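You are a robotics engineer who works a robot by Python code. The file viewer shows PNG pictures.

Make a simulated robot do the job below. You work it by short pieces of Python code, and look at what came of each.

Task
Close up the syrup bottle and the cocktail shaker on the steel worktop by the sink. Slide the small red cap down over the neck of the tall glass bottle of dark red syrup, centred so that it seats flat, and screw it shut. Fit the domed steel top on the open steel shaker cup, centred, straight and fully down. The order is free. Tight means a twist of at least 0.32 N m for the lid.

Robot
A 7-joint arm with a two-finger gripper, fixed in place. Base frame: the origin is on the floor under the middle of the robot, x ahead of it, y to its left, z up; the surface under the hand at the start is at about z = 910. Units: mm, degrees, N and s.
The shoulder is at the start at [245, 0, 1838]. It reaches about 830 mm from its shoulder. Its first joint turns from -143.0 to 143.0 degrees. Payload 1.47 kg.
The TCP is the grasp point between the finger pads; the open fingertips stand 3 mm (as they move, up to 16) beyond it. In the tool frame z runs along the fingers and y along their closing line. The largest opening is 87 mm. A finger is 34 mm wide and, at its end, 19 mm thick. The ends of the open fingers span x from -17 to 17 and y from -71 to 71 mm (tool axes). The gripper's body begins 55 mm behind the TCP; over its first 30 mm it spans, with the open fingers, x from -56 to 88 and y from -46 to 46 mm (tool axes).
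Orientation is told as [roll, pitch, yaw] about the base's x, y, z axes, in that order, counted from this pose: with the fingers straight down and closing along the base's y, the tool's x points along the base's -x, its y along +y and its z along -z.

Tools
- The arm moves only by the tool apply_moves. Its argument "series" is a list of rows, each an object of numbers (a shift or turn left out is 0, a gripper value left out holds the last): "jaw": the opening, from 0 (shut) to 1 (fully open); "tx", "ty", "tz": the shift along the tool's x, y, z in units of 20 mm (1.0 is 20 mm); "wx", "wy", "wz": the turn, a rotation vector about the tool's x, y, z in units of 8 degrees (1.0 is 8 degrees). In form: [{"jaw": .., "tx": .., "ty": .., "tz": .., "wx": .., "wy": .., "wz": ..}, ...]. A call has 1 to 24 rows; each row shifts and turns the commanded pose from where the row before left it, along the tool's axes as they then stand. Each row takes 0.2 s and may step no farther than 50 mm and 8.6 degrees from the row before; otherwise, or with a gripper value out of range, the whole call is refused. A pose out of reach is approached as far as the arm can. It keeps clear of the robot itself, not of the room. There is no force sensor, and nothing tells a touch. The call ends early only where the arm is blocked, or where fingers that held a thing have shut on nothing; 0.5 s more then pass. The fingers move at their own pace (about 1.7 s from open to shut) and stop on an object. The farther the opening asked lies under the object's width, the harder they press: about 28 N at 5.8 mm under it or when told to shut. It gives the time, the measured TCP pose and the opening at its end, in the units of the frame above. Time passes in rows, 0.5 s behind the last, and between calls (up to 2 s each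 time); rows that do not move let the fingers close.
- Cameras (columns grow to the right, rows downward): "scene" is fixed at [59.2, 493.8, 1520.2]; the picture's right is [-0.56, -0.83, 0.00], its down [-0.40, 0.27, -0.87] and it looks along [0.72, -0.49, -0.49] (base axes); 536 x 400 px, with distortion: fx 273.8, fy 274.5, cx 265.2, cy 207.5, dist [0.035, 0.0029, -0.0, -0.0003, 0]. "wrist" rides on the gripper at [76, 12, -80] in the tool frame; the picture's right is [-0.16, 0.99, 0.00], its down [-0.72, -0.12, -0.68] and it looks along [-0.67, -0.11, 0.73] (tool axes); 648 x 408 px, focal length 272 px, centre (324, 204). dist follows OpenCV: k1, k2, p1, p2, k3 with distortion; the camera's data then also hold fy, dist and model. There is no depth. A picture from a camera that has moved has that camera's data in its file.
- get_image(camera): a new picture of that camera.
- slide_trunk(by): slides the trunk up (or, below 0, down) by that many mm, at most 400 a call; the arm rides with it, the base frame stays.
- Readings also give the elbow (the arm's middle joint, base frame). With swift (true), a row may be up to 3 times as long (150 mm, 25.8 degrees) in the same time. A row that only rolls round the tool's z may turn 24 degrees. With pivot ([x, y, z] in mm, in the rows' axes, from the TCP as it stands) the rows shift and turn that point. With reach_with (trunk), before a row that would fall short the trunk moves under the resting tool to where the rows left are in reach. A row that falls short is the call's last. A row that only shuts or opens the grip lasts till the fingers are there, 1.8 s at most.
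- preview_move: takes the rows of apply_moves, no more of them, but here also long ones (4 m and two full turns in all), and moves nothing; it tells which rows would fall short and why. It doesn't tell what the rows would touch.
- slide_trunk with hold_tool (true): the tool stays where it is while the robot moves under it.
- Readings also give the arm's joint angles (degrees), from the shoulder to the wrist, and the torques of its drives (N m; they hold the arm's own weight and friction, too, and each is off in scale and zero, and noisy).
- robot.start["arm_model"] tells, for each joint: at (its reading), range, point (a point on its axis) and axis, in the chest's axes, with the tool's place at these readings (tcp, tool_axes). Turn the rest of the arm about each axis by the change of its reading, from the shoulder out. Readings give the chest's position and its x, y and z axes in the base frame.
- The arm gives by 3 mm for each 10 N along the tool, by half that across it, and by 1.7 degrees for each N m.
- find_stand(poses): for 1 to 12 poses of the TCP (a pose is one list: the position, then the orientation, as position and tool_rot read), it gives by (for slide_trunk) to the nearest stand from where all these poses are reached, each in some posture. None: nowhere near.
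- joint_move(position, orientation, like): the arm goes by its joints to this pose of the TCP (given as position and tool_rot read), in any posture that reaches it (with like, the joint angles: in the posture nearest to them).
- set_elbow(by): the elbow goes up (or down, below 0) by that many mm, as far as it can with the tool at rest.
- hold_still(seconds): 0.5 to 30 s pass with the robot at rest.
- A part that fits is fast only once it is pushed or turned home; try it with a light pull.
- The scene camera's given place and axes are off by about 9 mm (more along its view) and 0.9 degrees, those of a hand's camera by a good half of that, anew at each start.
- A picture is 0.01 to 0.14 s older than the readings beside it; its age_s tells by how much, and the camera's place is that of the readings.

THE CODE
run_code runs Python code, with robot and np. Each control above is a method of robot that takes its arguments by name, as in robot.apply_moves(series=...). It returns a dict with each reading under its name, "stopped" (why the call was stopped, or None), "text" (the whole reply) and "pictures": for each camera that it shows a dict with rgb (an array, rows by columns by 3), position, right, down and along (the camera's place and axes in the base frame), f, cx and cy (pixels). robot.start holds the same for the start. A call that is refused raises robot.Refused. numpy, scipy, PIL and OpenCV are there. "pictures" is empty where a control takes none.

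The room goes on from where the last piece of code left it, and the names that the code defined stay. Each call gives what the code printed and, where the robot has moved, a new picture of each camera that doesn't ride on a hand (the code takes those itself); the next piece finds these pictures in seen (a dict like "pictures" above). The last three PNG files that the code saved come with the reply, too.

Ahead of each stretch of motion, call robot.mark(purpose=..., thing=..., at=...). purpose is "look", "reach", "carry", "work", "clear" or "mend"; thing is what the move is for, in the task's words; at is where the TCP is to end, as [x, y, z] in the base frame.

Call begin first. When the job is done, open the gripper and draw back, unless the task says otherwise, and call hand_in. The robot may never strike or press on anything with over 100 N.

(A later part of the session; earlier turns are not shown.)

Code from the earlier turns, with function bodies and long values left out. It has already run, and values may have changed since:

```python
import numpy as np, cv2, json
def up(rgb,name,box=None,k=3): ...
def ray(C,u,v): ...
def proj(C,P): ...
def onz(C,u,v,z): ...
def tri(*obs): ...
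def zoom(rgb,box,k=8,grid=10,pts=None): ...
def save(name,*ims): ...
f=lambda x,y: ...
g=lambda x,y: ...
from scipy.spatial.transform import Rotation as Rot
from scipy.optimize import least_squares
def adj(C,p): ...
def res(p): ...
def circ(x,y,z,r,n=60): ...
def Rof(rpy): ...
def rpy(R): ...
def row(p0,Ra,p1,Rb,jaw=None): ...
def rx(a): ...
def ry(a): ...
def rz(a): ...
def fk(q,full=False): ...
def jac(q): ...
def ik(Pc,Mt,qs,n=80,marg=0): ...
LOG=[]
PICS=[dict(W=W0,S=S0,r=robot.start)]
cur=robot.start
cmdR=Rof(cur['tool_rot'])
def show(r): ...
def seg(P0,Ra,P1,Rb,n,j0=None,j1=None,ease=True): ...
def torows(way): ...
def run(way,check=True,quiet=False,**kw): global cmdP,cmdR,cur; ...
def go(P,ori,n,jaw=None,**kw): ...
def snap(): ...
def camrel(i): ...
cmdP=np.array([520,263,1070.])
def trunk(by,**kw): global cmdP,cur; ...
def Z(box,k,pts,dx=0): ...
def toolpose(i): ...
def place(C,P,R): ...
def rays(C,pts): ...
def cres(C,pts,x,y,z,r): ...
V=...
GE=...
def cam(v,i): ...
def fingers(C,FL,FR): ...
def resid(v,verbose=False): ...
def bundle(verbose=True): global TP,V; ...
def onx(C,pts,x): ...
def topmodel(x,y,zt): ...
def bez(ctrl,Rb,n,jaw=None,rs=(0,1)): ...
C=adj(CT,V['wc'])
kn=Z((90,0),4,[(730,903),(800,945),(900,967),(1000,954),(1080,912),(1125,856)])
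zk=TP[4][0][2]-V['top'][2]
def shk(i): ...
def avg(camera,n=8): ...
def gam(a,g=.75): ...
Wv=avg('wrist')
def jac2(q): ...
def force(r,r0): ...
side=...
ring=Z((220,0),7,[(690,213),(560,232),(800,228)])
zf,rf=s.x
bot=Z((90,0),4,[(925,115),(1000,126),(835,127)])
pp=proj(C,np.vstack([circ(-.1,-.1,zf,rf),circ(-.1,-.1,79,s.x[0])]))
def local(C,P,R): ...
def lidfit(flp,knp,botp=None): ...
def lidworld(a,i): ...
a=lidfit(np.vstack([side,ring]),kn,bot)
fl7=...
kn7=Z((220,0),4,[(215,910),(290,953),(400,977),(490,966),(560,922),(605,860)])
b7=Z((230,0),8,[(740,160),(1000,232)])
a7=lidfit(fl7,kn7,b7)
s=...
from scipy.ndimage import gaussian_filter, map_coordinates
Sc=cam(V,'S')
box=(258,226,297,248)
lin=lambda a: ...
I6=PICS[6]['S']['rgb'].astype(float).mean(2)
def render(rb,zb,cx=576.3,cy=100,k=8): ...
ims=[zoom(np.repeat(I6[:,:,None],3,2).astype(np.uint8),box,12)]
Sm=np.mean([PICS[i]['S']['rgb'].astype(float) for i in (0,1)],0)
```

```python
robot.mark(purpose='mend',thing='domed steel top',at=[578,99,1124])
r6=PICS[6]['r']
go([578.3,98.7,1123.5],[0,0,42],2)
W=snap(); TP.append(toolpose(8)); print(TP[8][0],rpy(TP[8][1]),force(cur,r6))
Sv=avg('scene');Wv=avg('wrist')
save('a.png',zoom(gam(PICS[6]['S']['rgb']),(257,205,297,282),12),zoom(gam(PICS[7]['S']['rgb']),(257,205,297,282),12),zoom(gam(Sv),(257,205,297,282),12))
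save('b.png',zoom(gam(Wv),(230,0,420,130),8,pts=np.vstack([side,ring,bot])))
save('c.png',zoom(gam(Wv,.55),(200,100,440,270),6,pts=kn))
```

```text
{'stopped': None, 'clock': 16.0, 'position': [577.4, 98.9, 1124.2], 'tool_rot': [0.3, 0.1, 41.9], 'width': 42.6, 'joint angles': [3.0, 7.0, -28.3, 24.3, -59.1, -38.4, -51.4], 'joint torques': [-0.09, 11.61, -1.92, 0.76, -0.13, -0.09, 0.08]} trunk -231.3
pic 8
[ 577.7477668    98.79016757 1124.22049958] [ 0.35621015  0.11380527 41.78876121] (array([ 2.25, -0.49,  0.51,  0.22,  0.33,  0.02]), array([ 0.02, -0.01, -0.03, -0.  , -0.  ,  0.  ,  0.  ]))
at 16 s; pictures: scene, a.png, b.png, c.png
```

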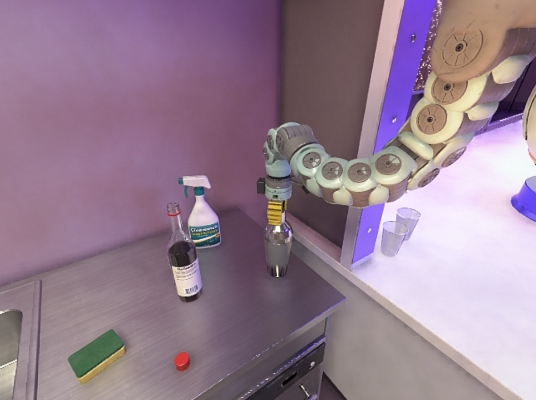

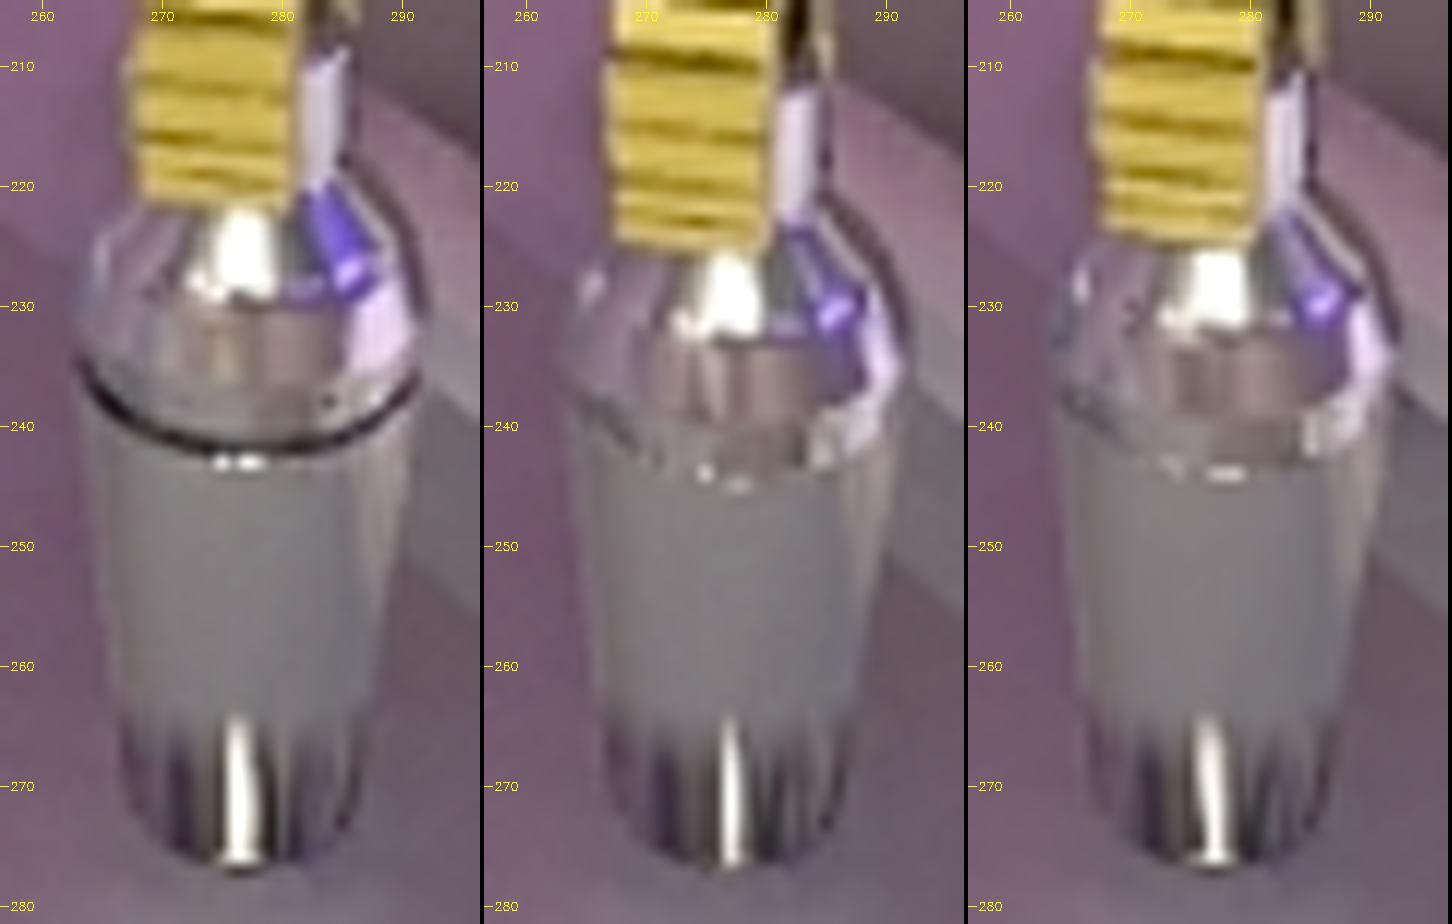

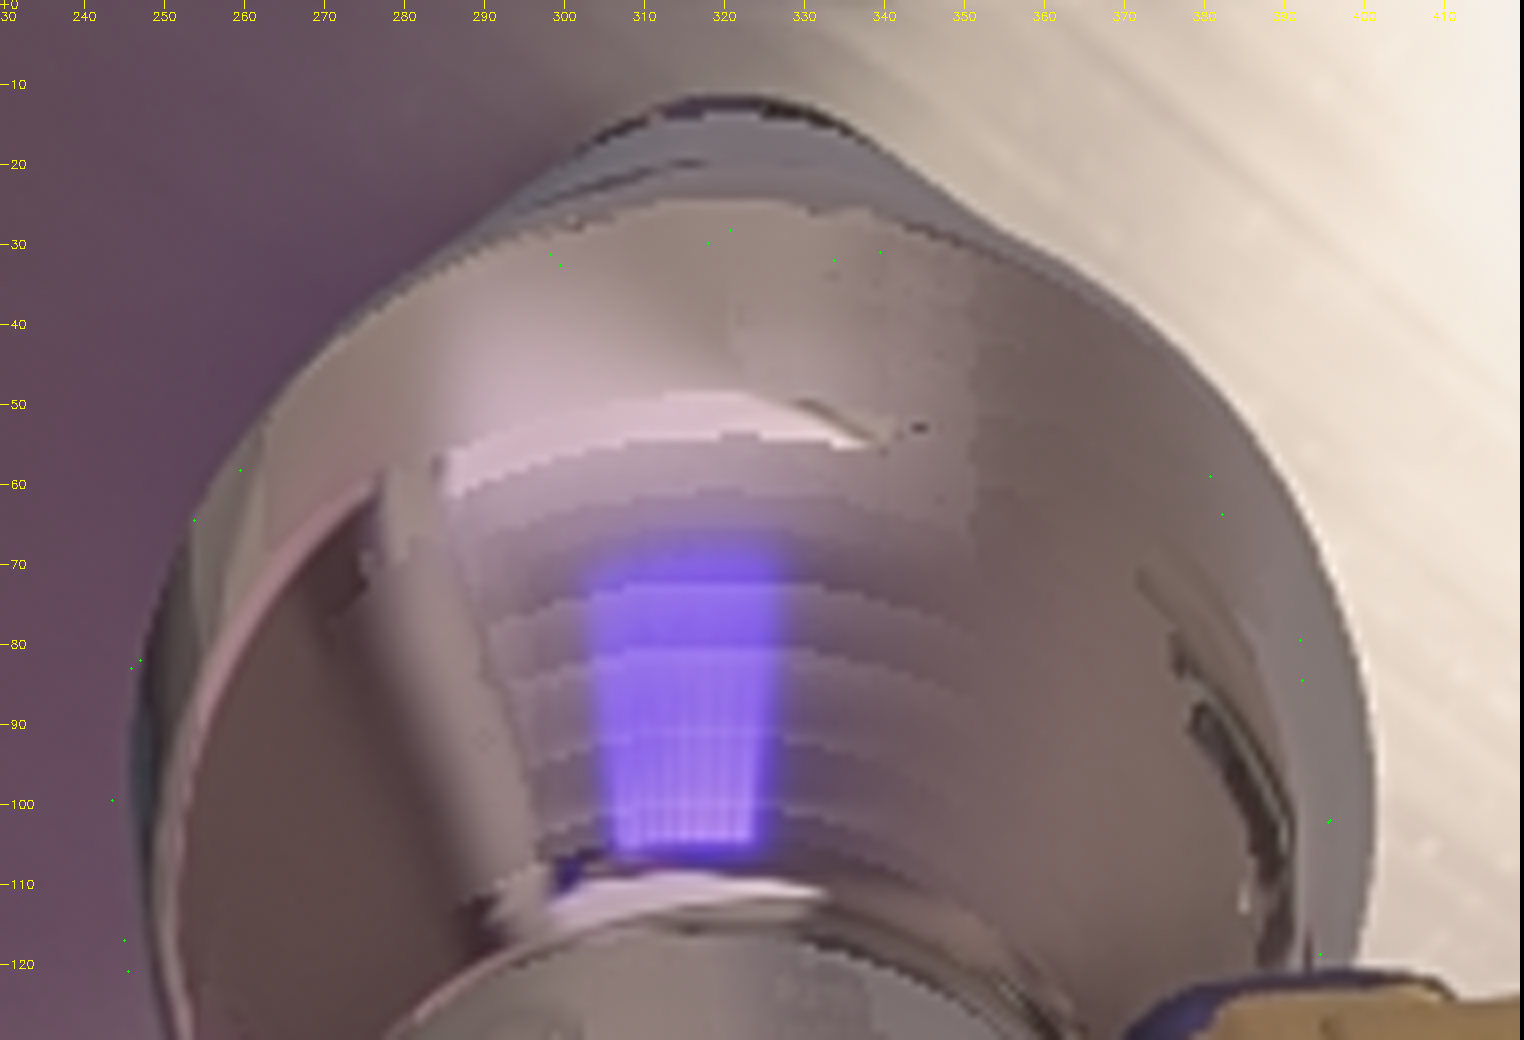

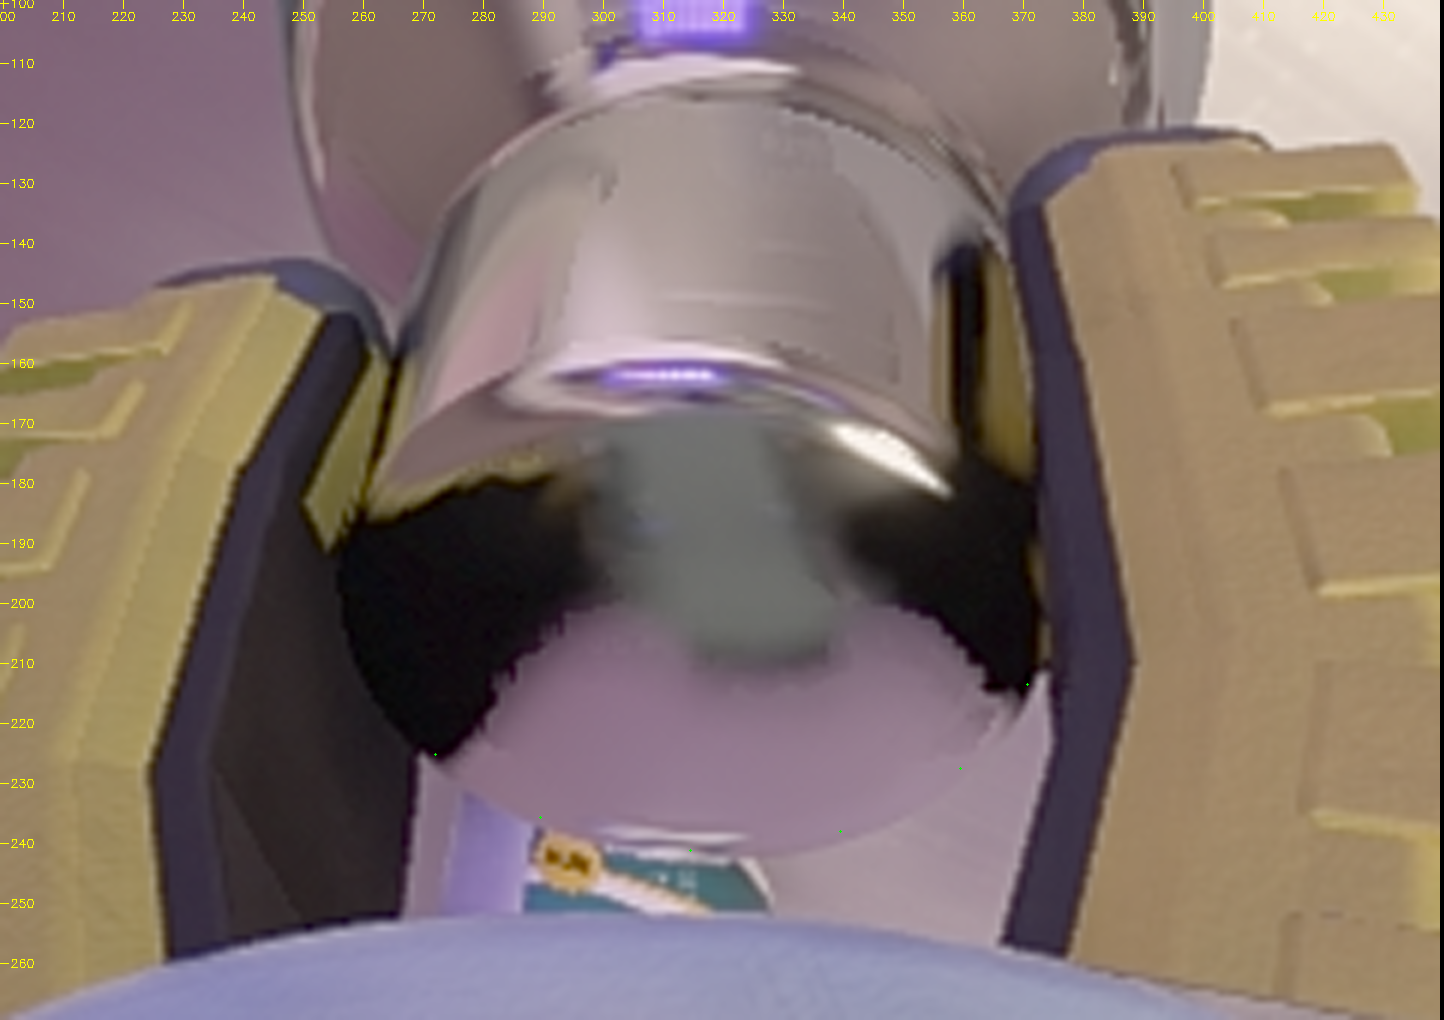

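```python
fl8=Z((230,0),8,[(128,765),(143,635),(197,512),(300,372),(440,272),(600,215),(730,197),(880,212),(1020,267),(1330,565),(1369,690),(1378,800),(1367,920),(143,930)])
kn8=Z((200,100),6,[(435,765),(540,828),(690,861),(840,842),(960,780),(1025,700)])
a6=lidfit(np.vstack([side,ring]),kn); lidworld(a6,6); lidworld(a6,4)
a7=lidfit(fl7,kn7); lidworld(a7,7)
a8=lidfit(fl8,kn8); lidworld(a8,8)
pts=Z((230,0),8,[(575,150),(640,111),(725,95),(805,110),(870,145)])
s=least_squares(lambda a:cres(cam(V,8),pts,a[0],a[1],V['zt'][0]+1,V['cup'][4]),[576,99]);print('cup base',s.x,s.fun.round(1))
# inner rim edge in picture 5, automatically
def edgepts(img,Cc,cen,r,ang,half=3,sign=0,R=np.eye(3)):
    t=np.radians(ang); e=np.c_[np.cos(t),np.sin(t),0*t]@R.T; p=proj(Cc,cen+r*e); tg=proj(Cc,cen+r*np.c_[np.cos(t+.01),np.sin(t+.01),0*t]@R.T)-p
    n=np.c_[tg[:,1],-tg[:,0]]; n/=np.linalg.norm(n,axis=1)[:,None]; n*=np.sign(((proj(Cc,cen+(r+.5)*e)-p)*n).sum(1))[:,None]
    ss=np.arange(-half,half+.01,.1); out=[];st=[]
    for a,b in zip(p,n):
        q=a+ss[:,None]*b; gr=np.gradient(gaussian_filter(map_coordinates(img,[q[:,1],q[:,0]],order=3),4)); gr=np.abs(gr) if sign==0 else gr*sign
        out.append(q[gr.argmax()]); st.append(gr.max()*10)
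    return np.array(out),np.array(st)
I5=PICS[5]['W']['rgb'].astype(float).mean(2)
pts,st=edgepts(I5,cam(V,5),V['cup'][:3],40.8,np.arange(0,360,6),2.5,1); ok=(st>10)&(pts[:,0]<246)
s=least_squares(lambda a:cres(cam(V,5),pts[ok],a[0],a[1],1047.3,a[2]),[576,99,41],loss='soft_l1',f_scale=.3);print('inner rim',s.x,s.fun.round(1))
```

```text
[-1.01 -0.22  0.16 -0.02  0.77] [ 0.9  0.7 -0.  -0.1 -0.1 -0.5 -0.4 -0.1  0.2  0.6 -0.3 -0.6 -0.6  0.1  0.3  0.3 -0.1 -0.4 -0.1 -0.1  0.2  0.1 -0.1 -0.1]
bottom centre [ 576.2   99.9 1054.5] up axis (deg) [0.8 0.5]
bottom centre [537.  273.  906.2] up axis (deg) [0.7 0.5]
[ 0.53 -0.37 -2.47 -2.76  1.65] [ 0.1  0.8  0.3  0.  -0.2 -0.3  0.1 -0.  -0.7  0.8  0.6  0.2  0.2  0.7 -1.5 -0.7  0.8  1.4 -0.4 -1. ]
bottom centre [ 573.4  101.5 1045.5] up axis (deg) [ 4.  -1.7]
[ 0.44 -0.47 -2.22 -2.25  1.8 ] [-0.1  0.5 -0.1  0.2 -0.  -0.3  0.1  0.1 -0.7  0.7  0.4 -0.  -0.1  0.3 -0.7  0.   0.5  0.1 -0.2 -0.3]
bottom centre [ 573.4   99.1 1047.6] up axis (deg) [ 3.2 -0.7]
cup base [576.81202353  96.76514497] [ 0.2 -0.  -0.2 -0.1  0.2]
inner rim [576.5198014   99.29433662  40.70527375] [-0.2  0.2 -0.  -0.1 -0.5 -0.   0.  -0.5  0.5  0.3  0.4  0.2 -0.2 -0.3  0.4 -0.1 -0.1 -0.1  0.4 -0.1  0.2 -0.   0.5  0.1 -0.3 -0.4 -0.   1.3 -0.5 -0.5  0.1
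  0.1  0.1  0.  -0.1  0.5  0.2  0.3 -0.  -0.2  0.1 -0.2 -0.2 -0.1 -0.1 -0.2 -0.1  0.   0.2  0.2]
at 16 s; pictures: none, as the robot has not moved
```

```python
def bp(Cl,pts,z):
    d=rays(Cl,pts);Q=Cl['position']+d*((z-Cl['position'][2])/d[:,2:]);return np.hypot(Q[:,0],Q[:,1]),np.arctan2(Q[:,1],Q[:,0])
B6=lambda p:Z((200,100),6,p)
ref={'fl':(np.vstack([side[7:],ring]),zf),'kn':(kn,zk),'kne':(B6([(560,314),(680,299),(780,311)]),zk+1),'seam':(B6([(600,101),(720,79),(850,103)]),19)}
new={'fl':fl8,'kn':kn8,'kne':B6([(560,355),(670,341),(780,354)]),'seam':B6([(600,116),(715,95),(860,121)])}
def diffit(new):
    def f(a):
        Cl=local(C,a[:3],Rot.from_rotvec(np.radians([a[3],a[4],0])).as_matrix()); out=[]
        for k,(p0,z) in ref.items():
            r0,t0=bp(C,p0,z); r1,t1=bp(Cl,new[k],z)
            rr=np.polyval(np.polyfit(t0,r0,2),t1) if k=='fl' else r0.mean()
            out+=list((r1-rr)*272/(z+82))
        return np.array(out)
    s=least_squares(f,np.zeros(5)); print(s.x.round(2),s.fun.round(1)); return s.x
a8=diffit(new); lidworld(a8,8)
```

```text
[-0.66 -0.69 -1.31 -2.71  2.87] [ 0.2  0.6  0.   0.2  0.  -0.1  0.1  0.2 -0.4  0.7  0.6  0.3  0.4  0.7 -1.6  0.3  1.6  0.1 -1.2 -1.2 -0.5  0.3  0.3 -1.7  0.   1.2]
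bottom centre [ 572.8   99.1 1046.7] up axis (deg) [ 4.3 -0.3]
at 16 s; pictures: none, as the robot has not moved
```

```python
LB=np.array([3.1,2.9,77.4])   # centre of the top's lower edge in the tool frame
def lidpose(B,R): return np.array(B,float)-R@LB
print('now',cmdP+cmdR@LB, TP[8][0]+TP[8][1]@LB)
Rl=Rot.from_rotvec(np.radians([-.4,-3.9,0])).as_matrix()@Rof([0,0,42])
P1=lidpose([578.4,97.4,1047],cmdR); P2=lidpose([578.2,97.4,1043],Rl)
robot.mark(purpose='mend',thing='domed steel top',at=P2.round().tolist())
run(seg(cmdP,cmdR,P1,cmdR,3)+seg(P1,cmdR,P2,Rl,4))
W=snap(); TP.append(toolpose(9)); print(cmdP,rpy(cmdR),TP[9][0],rpy(TP[9][1]),force(cur,r6),TP[9][0]+TP[9][1]@LB)
Sv=avg('scene');Wv=avg('wrist')
save('a.png',zoom(gam(PICS[6]['S']['rgb']),(257,205,297,282),12),zoom(gam(PICS[8]['S']['rgb']),(257,205,297,282),12),zoom(gam(Sv),(257,205,297,282),12))
save('b.png',zoom(gam(Wv),(230,0,420,130),8,pts=fl8))
```

```text
now [ 574.05577228   98.78081511 1046.1       ] [ 573.06864658   99.14295203 1046.84633479]
{'stopped': None, 'clock': 17.9, 'position': [577.1, 99.1, 1119.6], 'tool_rot': [-3.0, -2.7, 41.9], 'width': 42.6, 'joint angles': [-0.6, 5.8, -28.3, 25.7, -60.5, -36.7, -52.9], 'joint torques': [0.7, 13.07, -2.01, 1.85, 0.09, 0.09, 0.1]} trunk -231.2
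pic 9
[ 577.17003939   97.86012728 1120.50811225] [-2.90891051 -2.62948325 42.06677557] [ 576.66392122   98.86211178 1119.9595487 ] [-2.92617498 -2.64133843 41.86533819] (array([-0.78,  0.92,  0.52, -0.33, -0.1 ,  0.02]), array([ 0., -0., -0., -0., -0.,  0., -0.])) [ 577.71976463   98.39168055 1042.45184658]
at 18 s; pictures: scene, a.png, b.png
```

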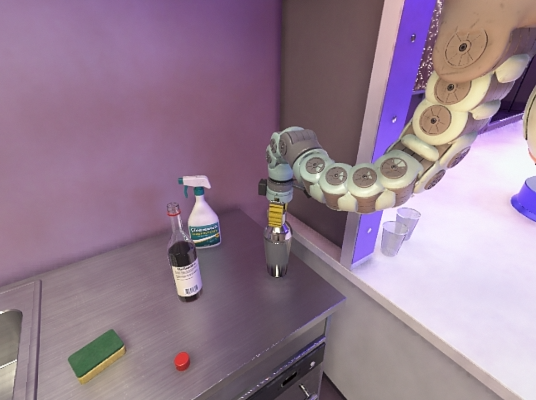

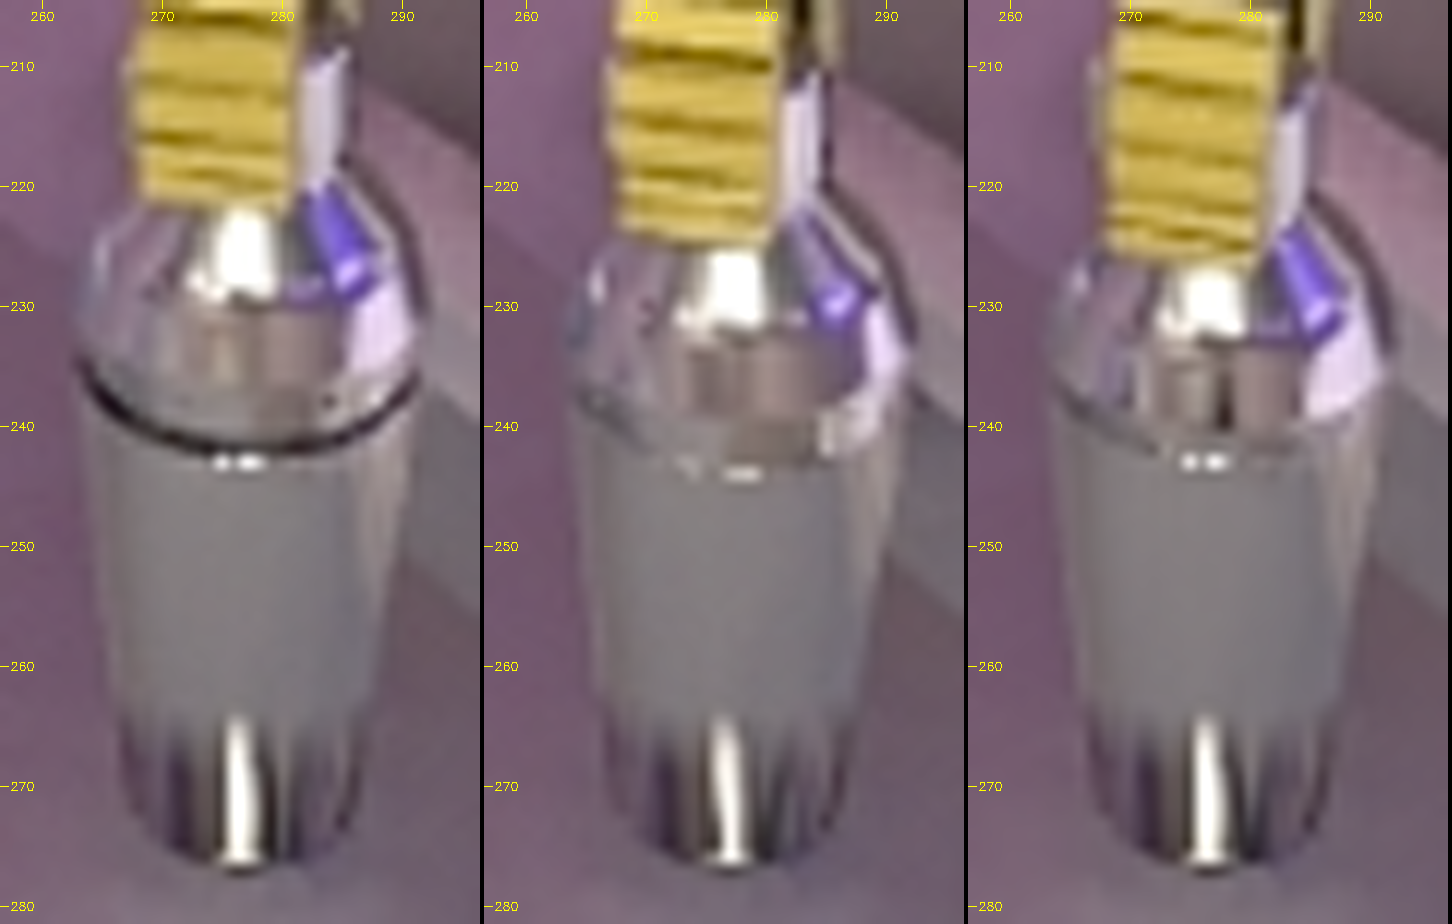

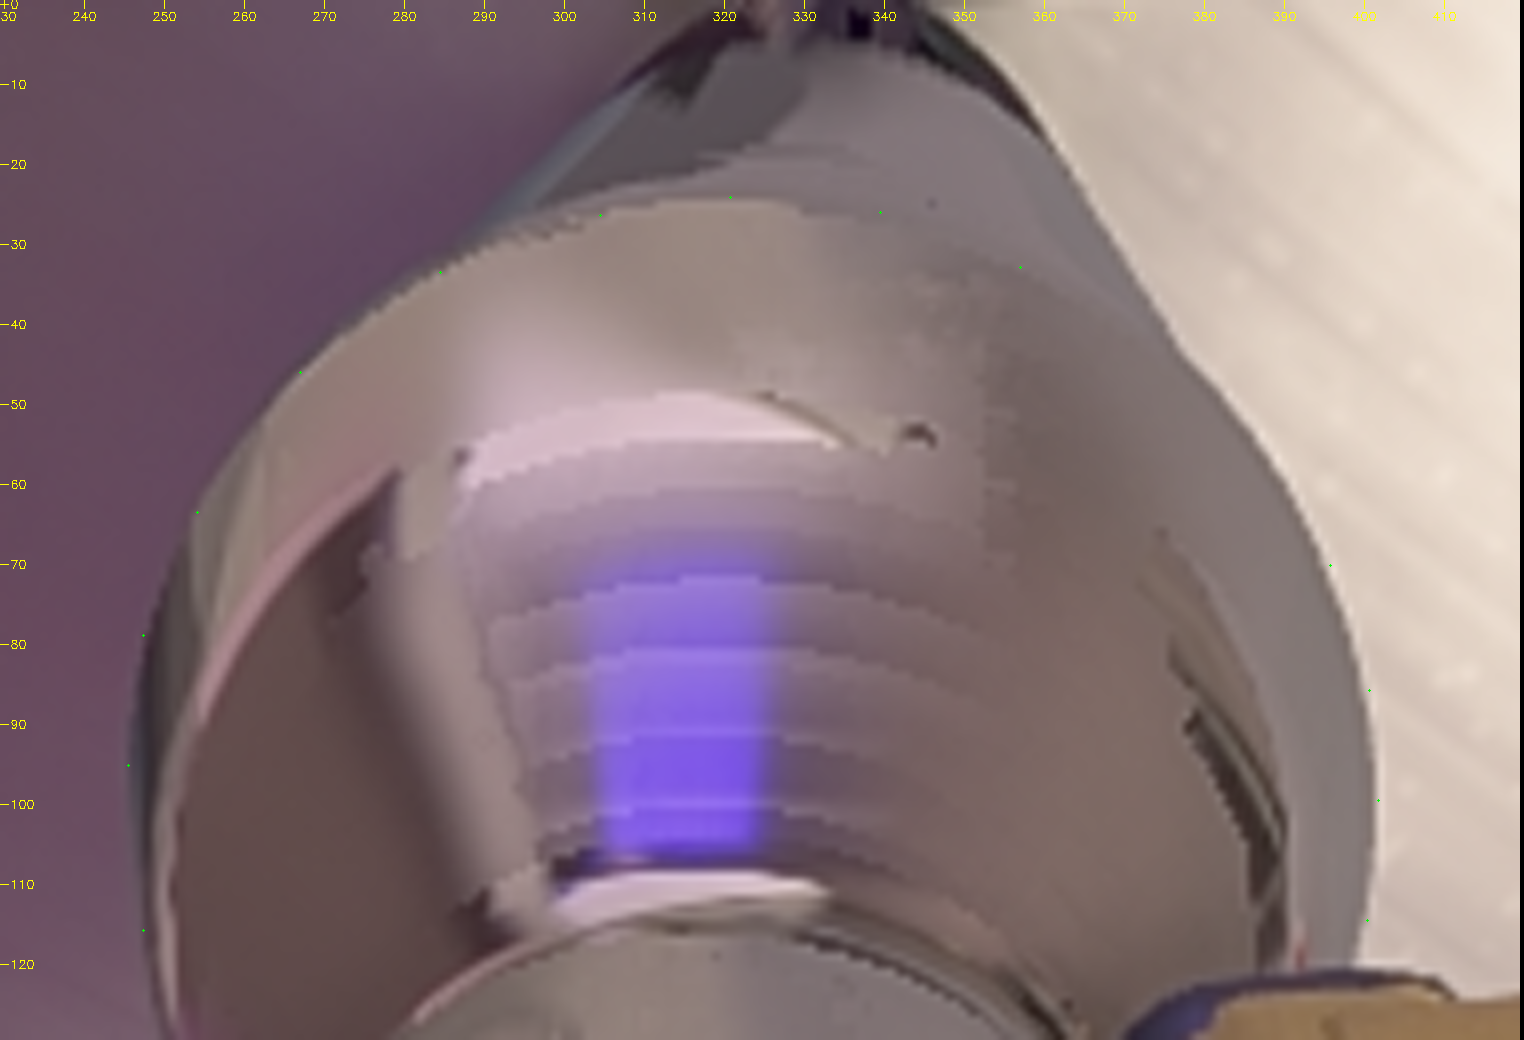

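```python
r9=cur
robot.mark(purpose='work',thing='domed steel top',at=[577,98,1113])
run(seg(cmdP,cmdR,cmdP+[-.5,0,-10.5],cmdR,5))
W=snap(); TP.append(toolpose(10)); print(cmdP,TP[10][0],rpy(TP[10][1]),force(cur,r9),TP[10][0]+TP[10][1]@LB)
Sv=avg('scene');Wv=avg('wrist')
save('a.png',zoom(gam(PICS[9]['S']['rgb']),(257,205,297,282),12),zoom(gam(Sv),(257,205,297,282),12))
save('b.png',zoom(gam(Wv),(230,0,420,255),5,pts=np.vstack([fl8,kn8])))
```

```text
{'stopped': None, 'clock': 19.0, 'position': [578.4, 99.5, 1116.1], 'tool_rot': [-2.7, -2.8, 41.9], 'width': 43.6, 'joint angles': [0.4, 5.6, -28.3, 25.5, -59.7, -36.5, -52.6], 'joint torques': [-0.15, -3.44, -0.48, -4.42, 0.15, -0.02, 0.15]} trunk -231.0
pic 10
[ 576.67003939   97.86012728 1110.00811225] [ 578.47545916   98.96601975 1116.40062578] [-2.64671004 -2.81926069 41.78838916] (array([ 3.24, -2.43, 16.4 ,  0.47,  0.74,  0.08]), array([-0.19,  0.08,  0.24,  0.03,  0.01, -0.  ,  0.  ])) [ 579.45854548   98.93636331 1038.89054475]
at 19 s; pictures: scene, a.png, b.png
```

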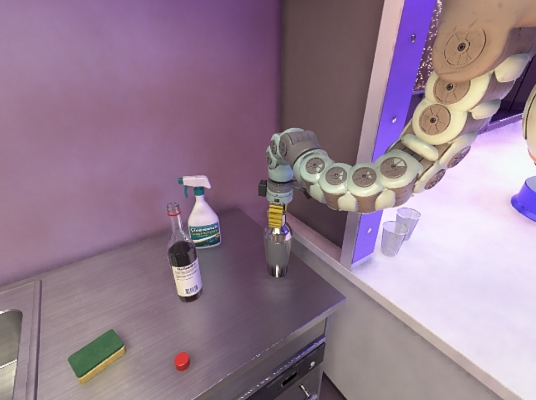

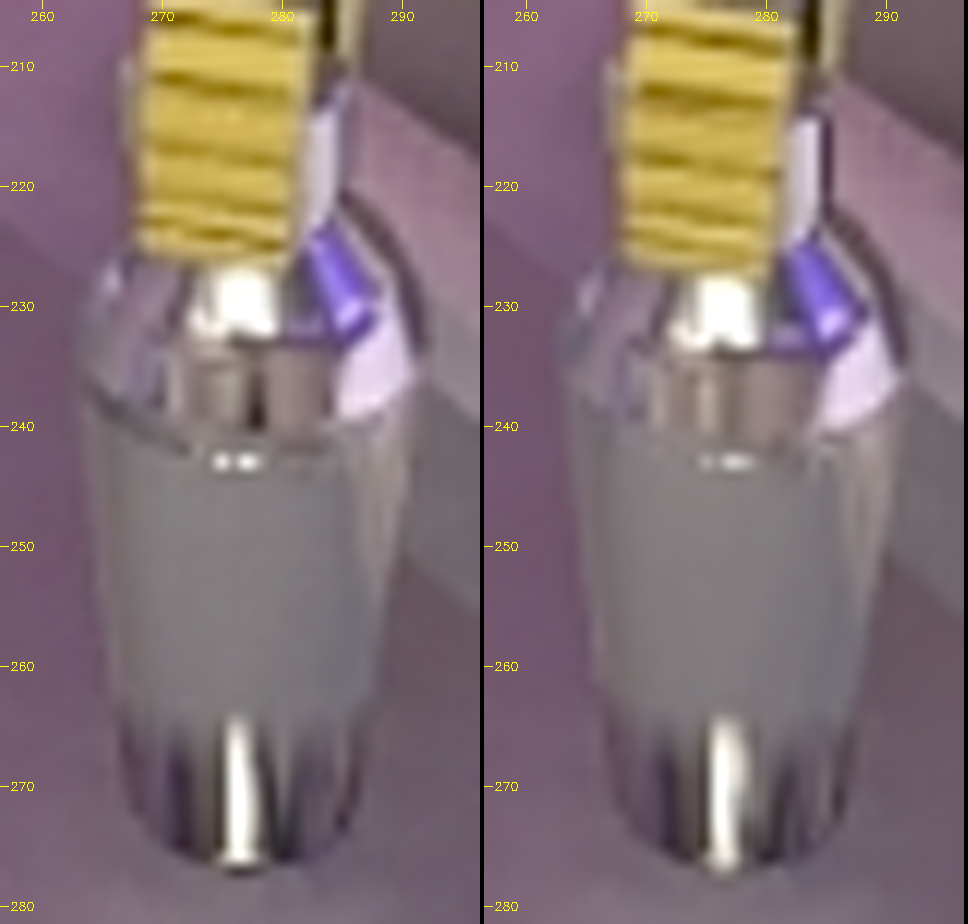

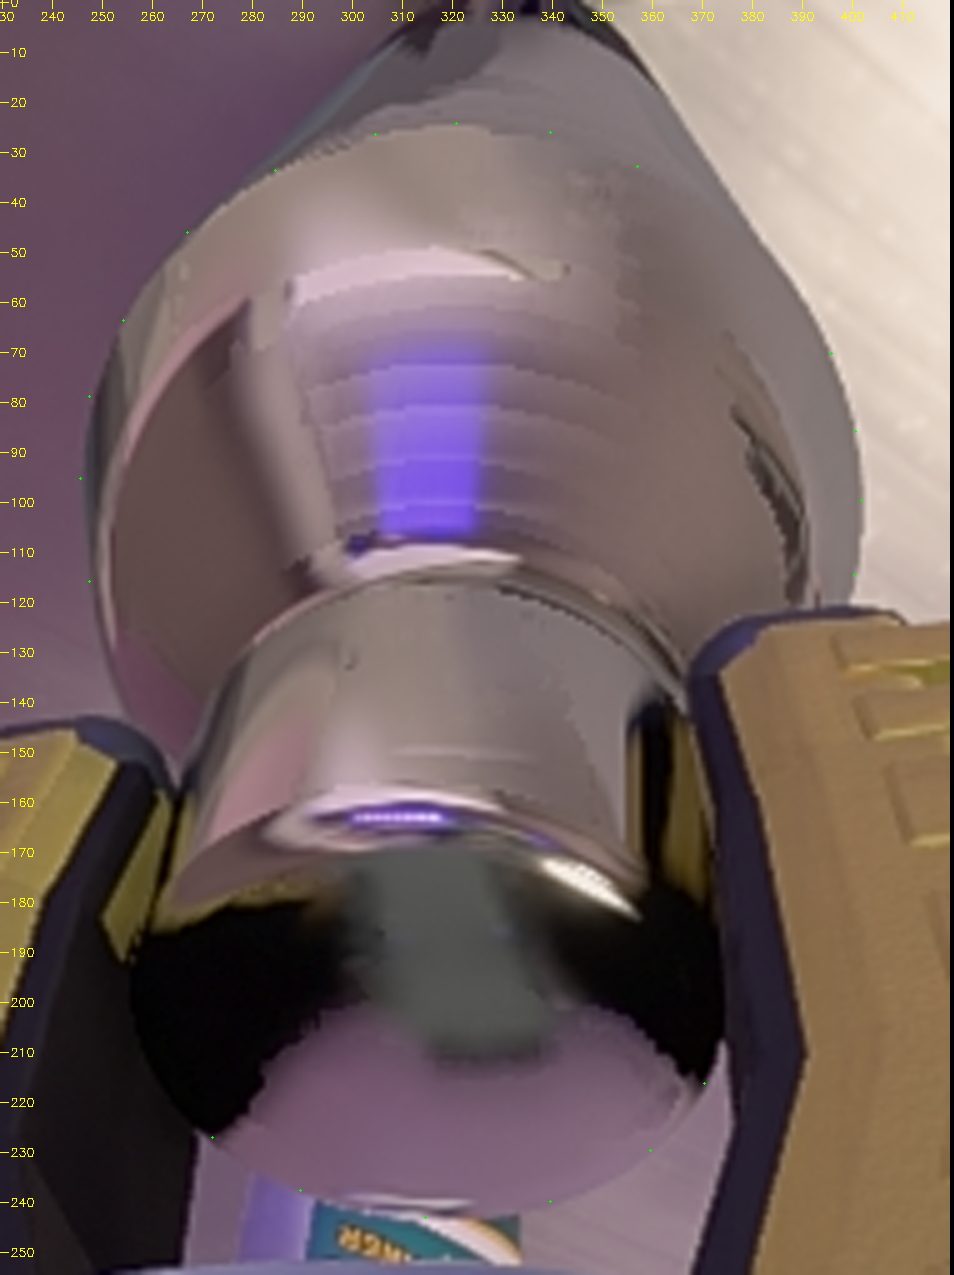

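```python
run(seg(cmdP,cmdR,cmdP+[-2.5,0,-6.5],cmdR,4))
W=snap(); TP.append(toolpose(11)); print(cmdP,TP[11][0],rpy(TP[11][1]),force(cur,r9),TP[11][0]+TP[11][1]@LB)
Sv=avg('scene');Wv=avg('wrist')
save('a.png',zoom(gam(PICS[10]['S']['rgb']),(257,205,297,282),12),zoom(gam(Sv),(257,205,297,282),12))
save('b.png',zoom(gam(Wv),(230,0,420,255),5,pts=np.vstack([fl8,kn8])))
```

```text
{'stopped': None, 'clock': 20.2, 'position': [577.8, 99.7, 1113.2], 'tool_rot': [-2.8, -3.0, 41.7], 'width': 45.0, 'joint angles': [0.4, 5.4, -28.3, 25.5, -59.5, -36.2, -52.6], 'joint torques': [-0.02, -17.19, 0.39, -7.79, 0.17, -1.23, 0.19]} trunk -230.0
pic 11
[ 574.17003939   97.86012728 1103.50811225] [ 577.61065879   99.17296151 1113.65791526] [-2.8001797  -2.97559071 41.70158487] (array([ 8.46, -1.42, 27.85, -0.01,  1.49,  0.09]), array([-0.49,  0.19,  0.61,  0.06,  0.03, -0.01,  0.  ])) [ 578.88952354   99.12754184 1036.15215778]
at 20 s; pictures: scene, a.png, b.png
```

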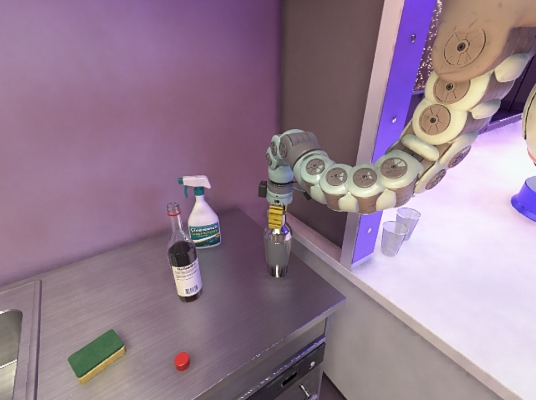

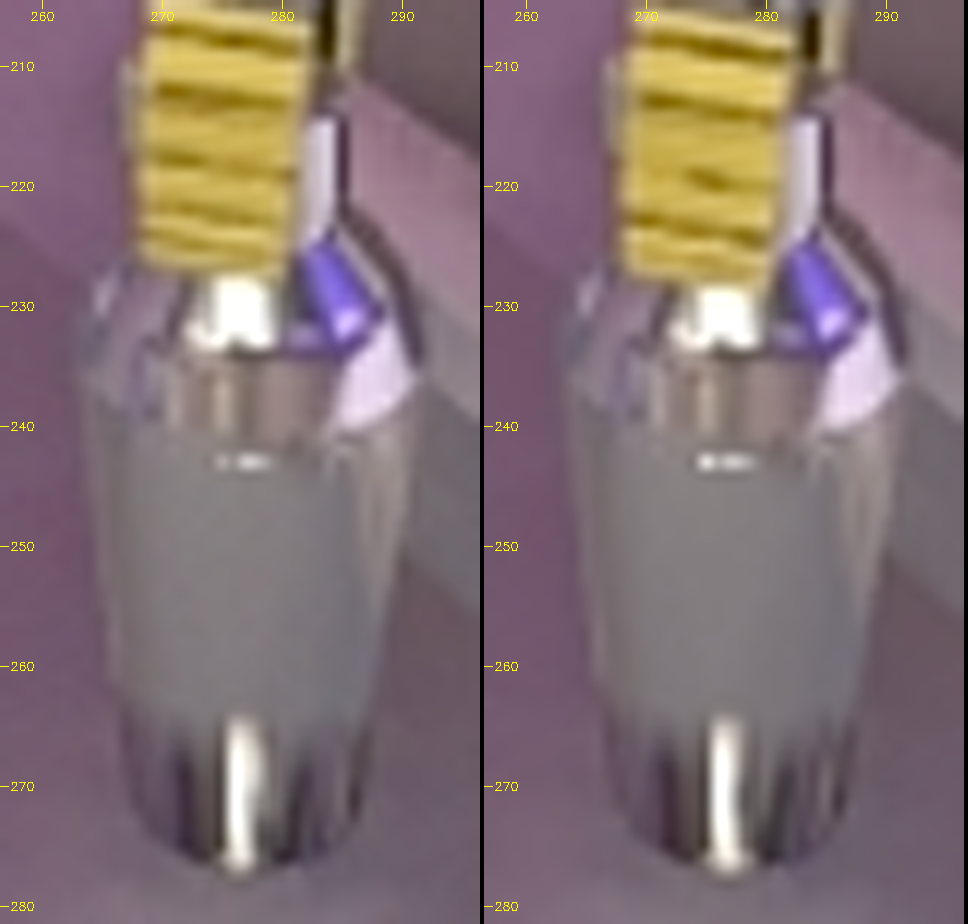

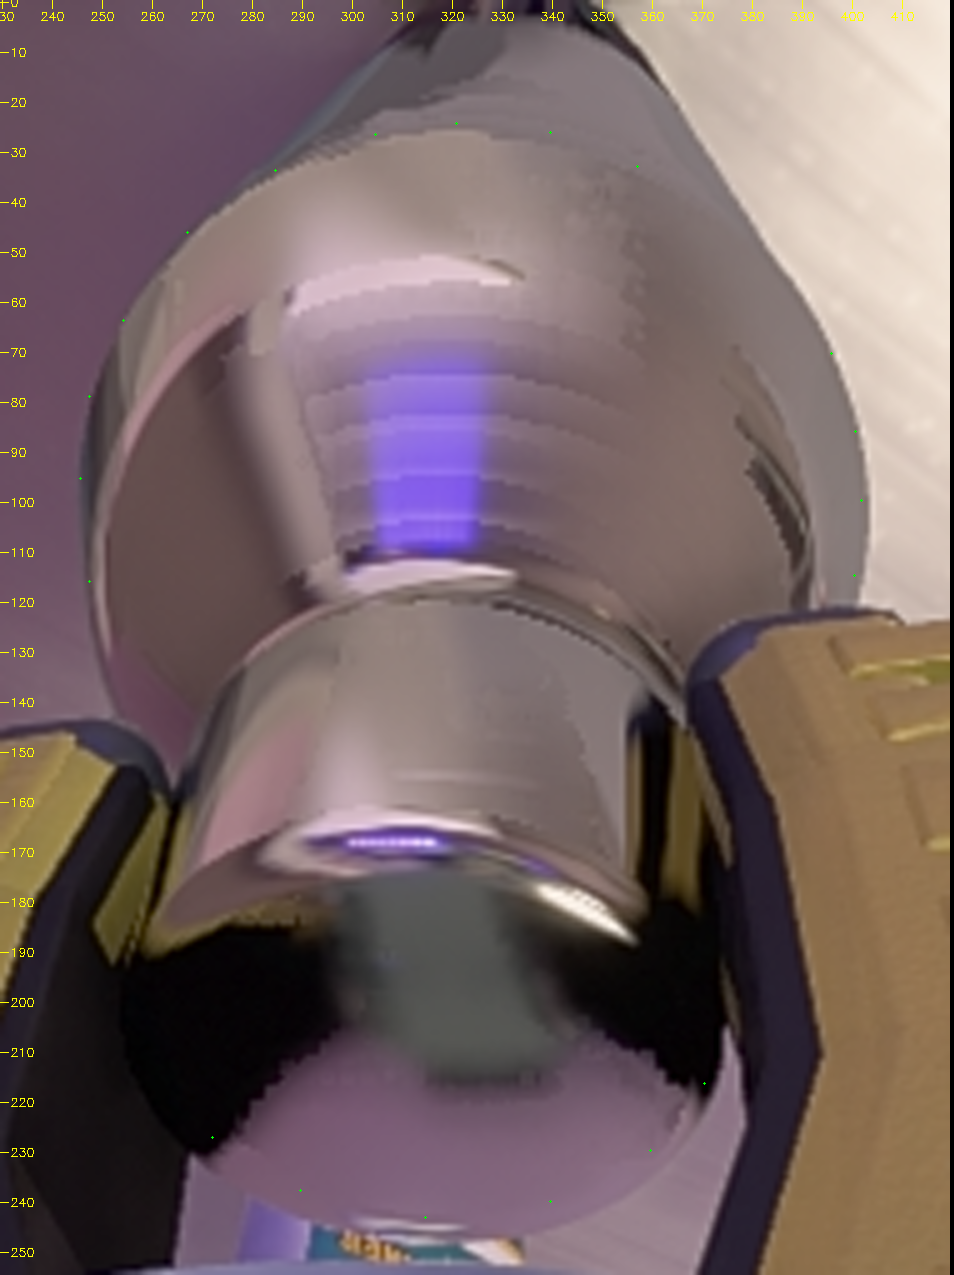

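```python
robot.mark(purpose='work',thing='domed steel top',at=[578,98,1119])
run(seg(cmdP,cmdR,[577.8,98.2,1114],cmdR,2,ease=False)+seg(np.array([577.8,98.2,1114]),cmdR,[577.8,98.2,1120],cmdR,2,ease=False))
W=snap(); TP.append(toolpose(12)); print(cmdP,TP[12][0],rpy(TP[12][1]),force(cur,r9))
Sv=avg('scene');Wv=avg('wrist')
save('a.png',zoom(gam(PICS[11]['S']['rgb']),(257,205,297,282),12),zoom(gam(Sv),(257,205,297,282),12))
save('b.png',zoom(gam(Wv),(230,0,420,255),5,pts=np.vstack([fl8,kn8])))
```

```text
{'stopped': None, 'clock': 21.5, 'position': [577.4, 99.0, 1118.8], 'tool_rot': [-3.0, -2.7, 41.9], 'width': 42.2, 'joint angles': [1.2, 5.7, -29.7, 25.3, -62.4, -36.1, -53.1], 'joint torques': [-0.17, 15.07, -2.72, 1.82, -0.01, 0.2, -0.01]} trunk -229.8
pic 12
[ 577.8   98.2 1120. ] [ 577.53015872   98.98186983 1119.38290181] [-2.90596558 -2.69739802 41.82142904] (array([ 3.  , -1.52, -3.48,  0.49,  0.49, -0.08]), array([-0.01,  0.01,  0.01,  0.  ,  0.  , -0.  ,  0.  ]))
at 21 s; pictures: scene, a.png, b.png
```

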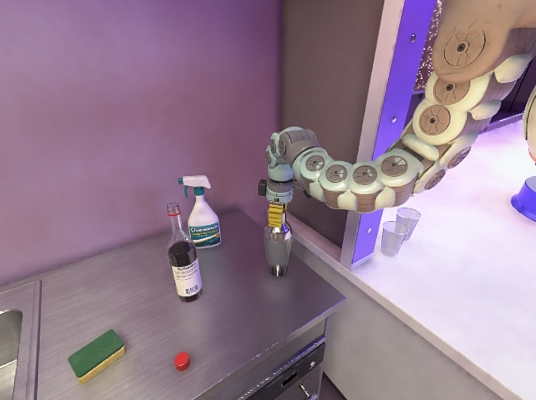

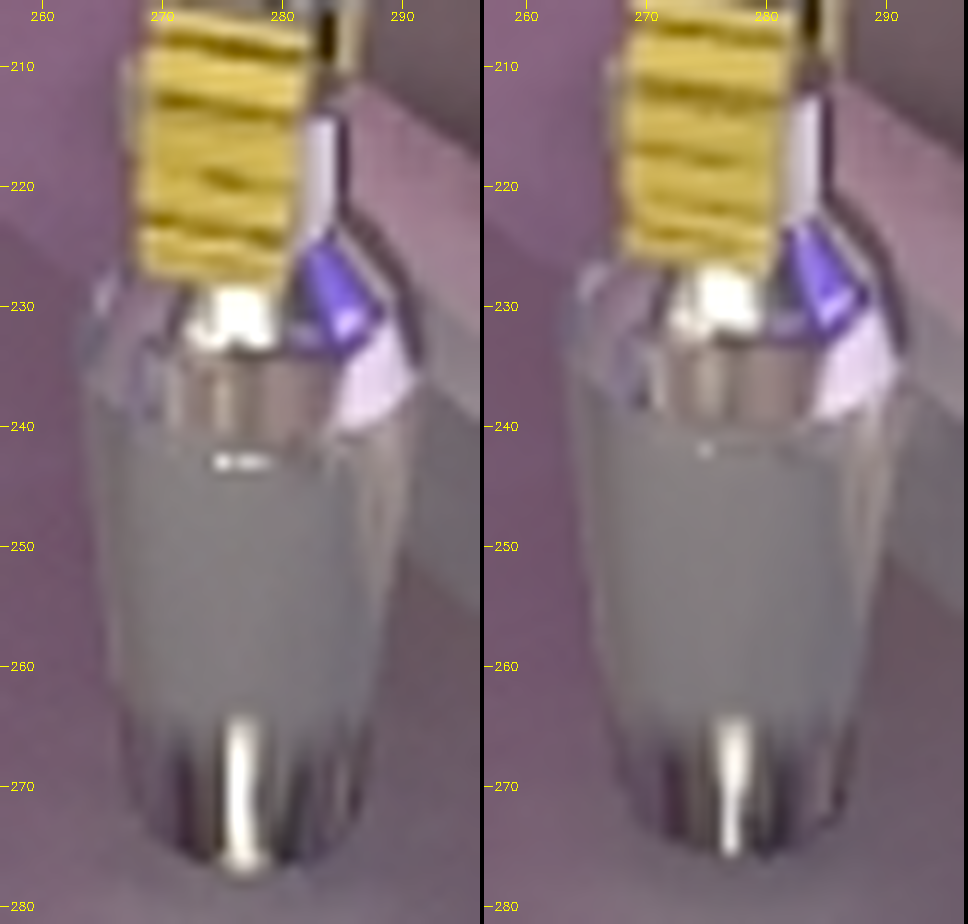

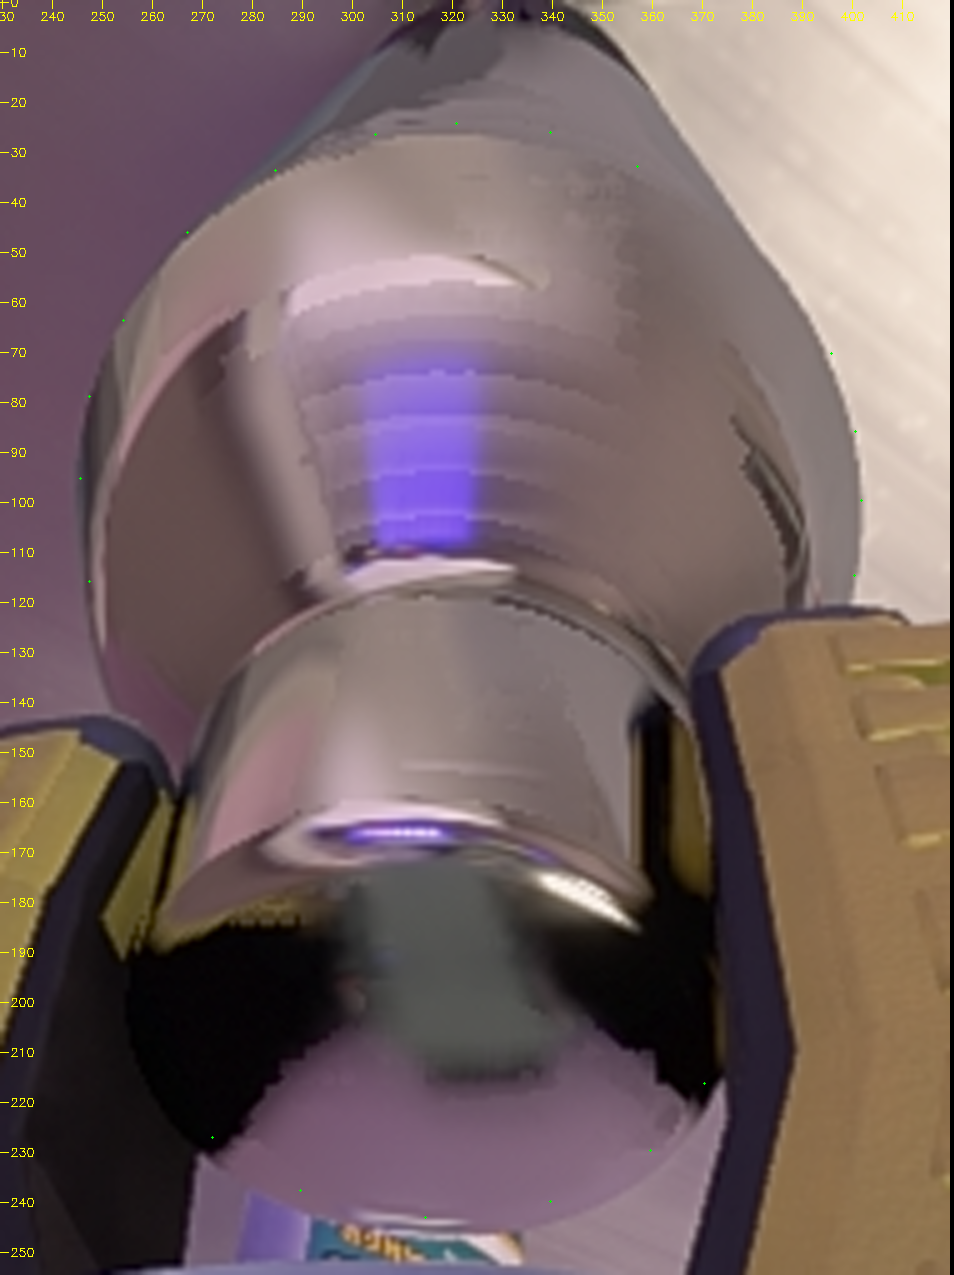

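```python
robot.mark(purpose='carry',thing='cocktail shaker',at=[578,98,1114])
run(seg(cmdP,cmdR,[577.6,98.2,1113],cmdR,3))
u=np.array([644.5-245,363,0]); print(np.linalg.norm(u)); u/=np.linalg.norm(u)
for lean in (10,13,16,19):
    M=Rot.from_euler('xyz',[0,-lean,42.3],degrees=True).as_matrix(); Pg=np.array([644.5,363,1172])+M[:,2]*13
    q,e=ik(Pg-[0,0,1522.3],M,[-25,20,-15,8,-20,-25,0]); print(lean,Pg.round(1),q.round(0),round(e,2))
RB=Rof([0,-16,42.3]); Pg=np.array([644.5,363,1172])-RB[:,2]*13; Ppre=Pg-u*50+[0,0,28]
way=[(cmdP+[0,0,1],cmdR,.68)]+bez([[577,98,1185],[565,200,1200],Ppre],RB,11,jaw=.68)
for w_ in way: print(w_[0].round(0),rpy(w_[1]).round(0))
print(robot.preview_move(series=torows(way+[(Pg,RB,.68),(Pg+[0,0,12],RB,.68),(Pg-u*44+[0,0,12],RB,.68)]))['text'])
```

```text
{'stopped': None, 'clock': 22.4, 'position': [578.1, 97.6, 1114.8], 'tool_rot': [-2.8, -2.6, 41.8], 'width': 42.2, 'joint angles': [2.2, 5.5, -29.6, 24.9, -61.6, -35.9, -52.8], 'joint torques': [0.4, 8.38, -1.97, 0.6, 0.11, 0.07, 0.08]} trunk -229.6
539.7863003078163
10 [ 642.8  361.5 1184.8] [-41.  28.  -1.   0.  -0. -25.   1.] 0.05
13 [ 642.3  361.  1184.7] [-23.  26. -13.   4.  -7. -27.   6.] 0.0
16 [ 641.8  360.6 1184.5] [-22.  23. -14.   8. -12. -29.   4.] 0.0
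19 [ 641.4  360.2 1184.3] [-22.  21. -15.  11. -15. -29.   2.] 0.0
[ 578.   98. 1114.] [-3. -3. 42.]
[ 577.  100. 1128.] [-3. -4. 42.]
[ 577.  108. 1147.] [-2. -5. 42.]
[ 576.  125. 1165.] [-2. -6. 42.]
[ 576.  150. 1179.] [-2. -7. 42.]
[ 577.  179. 1190.] [-2. -9. 42.]
[ 580.  210. 1197.] [ -1. -10.  42.]
[ 584.  240. 1202.] [ -1. -11.  42.]
[ 589.  268. 1206.] [ -1. -12.  42.]
[ 595.  293. 1209.] [ -1. -14.  42.]
[ 600.  312. 1211.] [ -0. -15.  42.]
[ 605.  327. 1212.] [ -0. -16.  42.]
every row is in reach
at 22 s; pictures: scene
```

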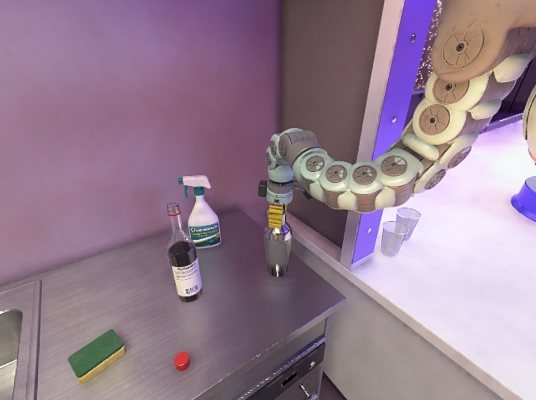

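```python
robot.mark(purpose='clear',thing='domed steel top',at=[578,98,1114])
run([(cmdP,cmdR,.78)],quiet=True)
robot.mark(purpose='reach',thing='syrup bottle',at=Pg.round().tolist())
way=bez([[577,98,1195],[565,195,1200],Ppre],RB,11,jaw=.78)
way=[(p_,R_,.78 if i<5 else .62) for i,(p_,R_,_) in enumerate(way)]
run(way)
W=snap(); TP.append(toolpose(13)); V['p13']=np.zeros(6); print(TP[13][0],rpy(TP[13][1]))
Sv=avg('scene');Wv=avg('wrist'); PICS[13]['Wv']=Wv
bx,by=V['bot'][:2]; Pm=np.vstack([circ(*V['bot'][:4]),circ(bx,by,1199,12.5),circ(*GE['botb'](V))])
save('a.png',zoom(gam(Sv),(150,150,310,310),7))
save('b.png',zoom(gam(Wv,1),(230,20,420,260),5,pts=proj(cam(V,13),Pm)))
```

```text
{'stopped': None, 'clock': 26.1, 'position': [603.9, 327.2, 1212.6], 'tool_rot': [0.2, -15.7, 42.0], 'width': 54.8, 'joint angles': [-8.2, 16.4, -29.0, 15.1, -37.7, -34.6, -4.6], 'joint torques': [0.51, 13.84, -3.06, 1.94, -0.01, 0.19, 0.0]} trunk -230.3
pic 13
[ 604.68484425  326.70312729 1212.42403975] [  0.28308954 -15.69560337  41.98774073]
at 26 s; pictures: scene, a.png, b.png
```

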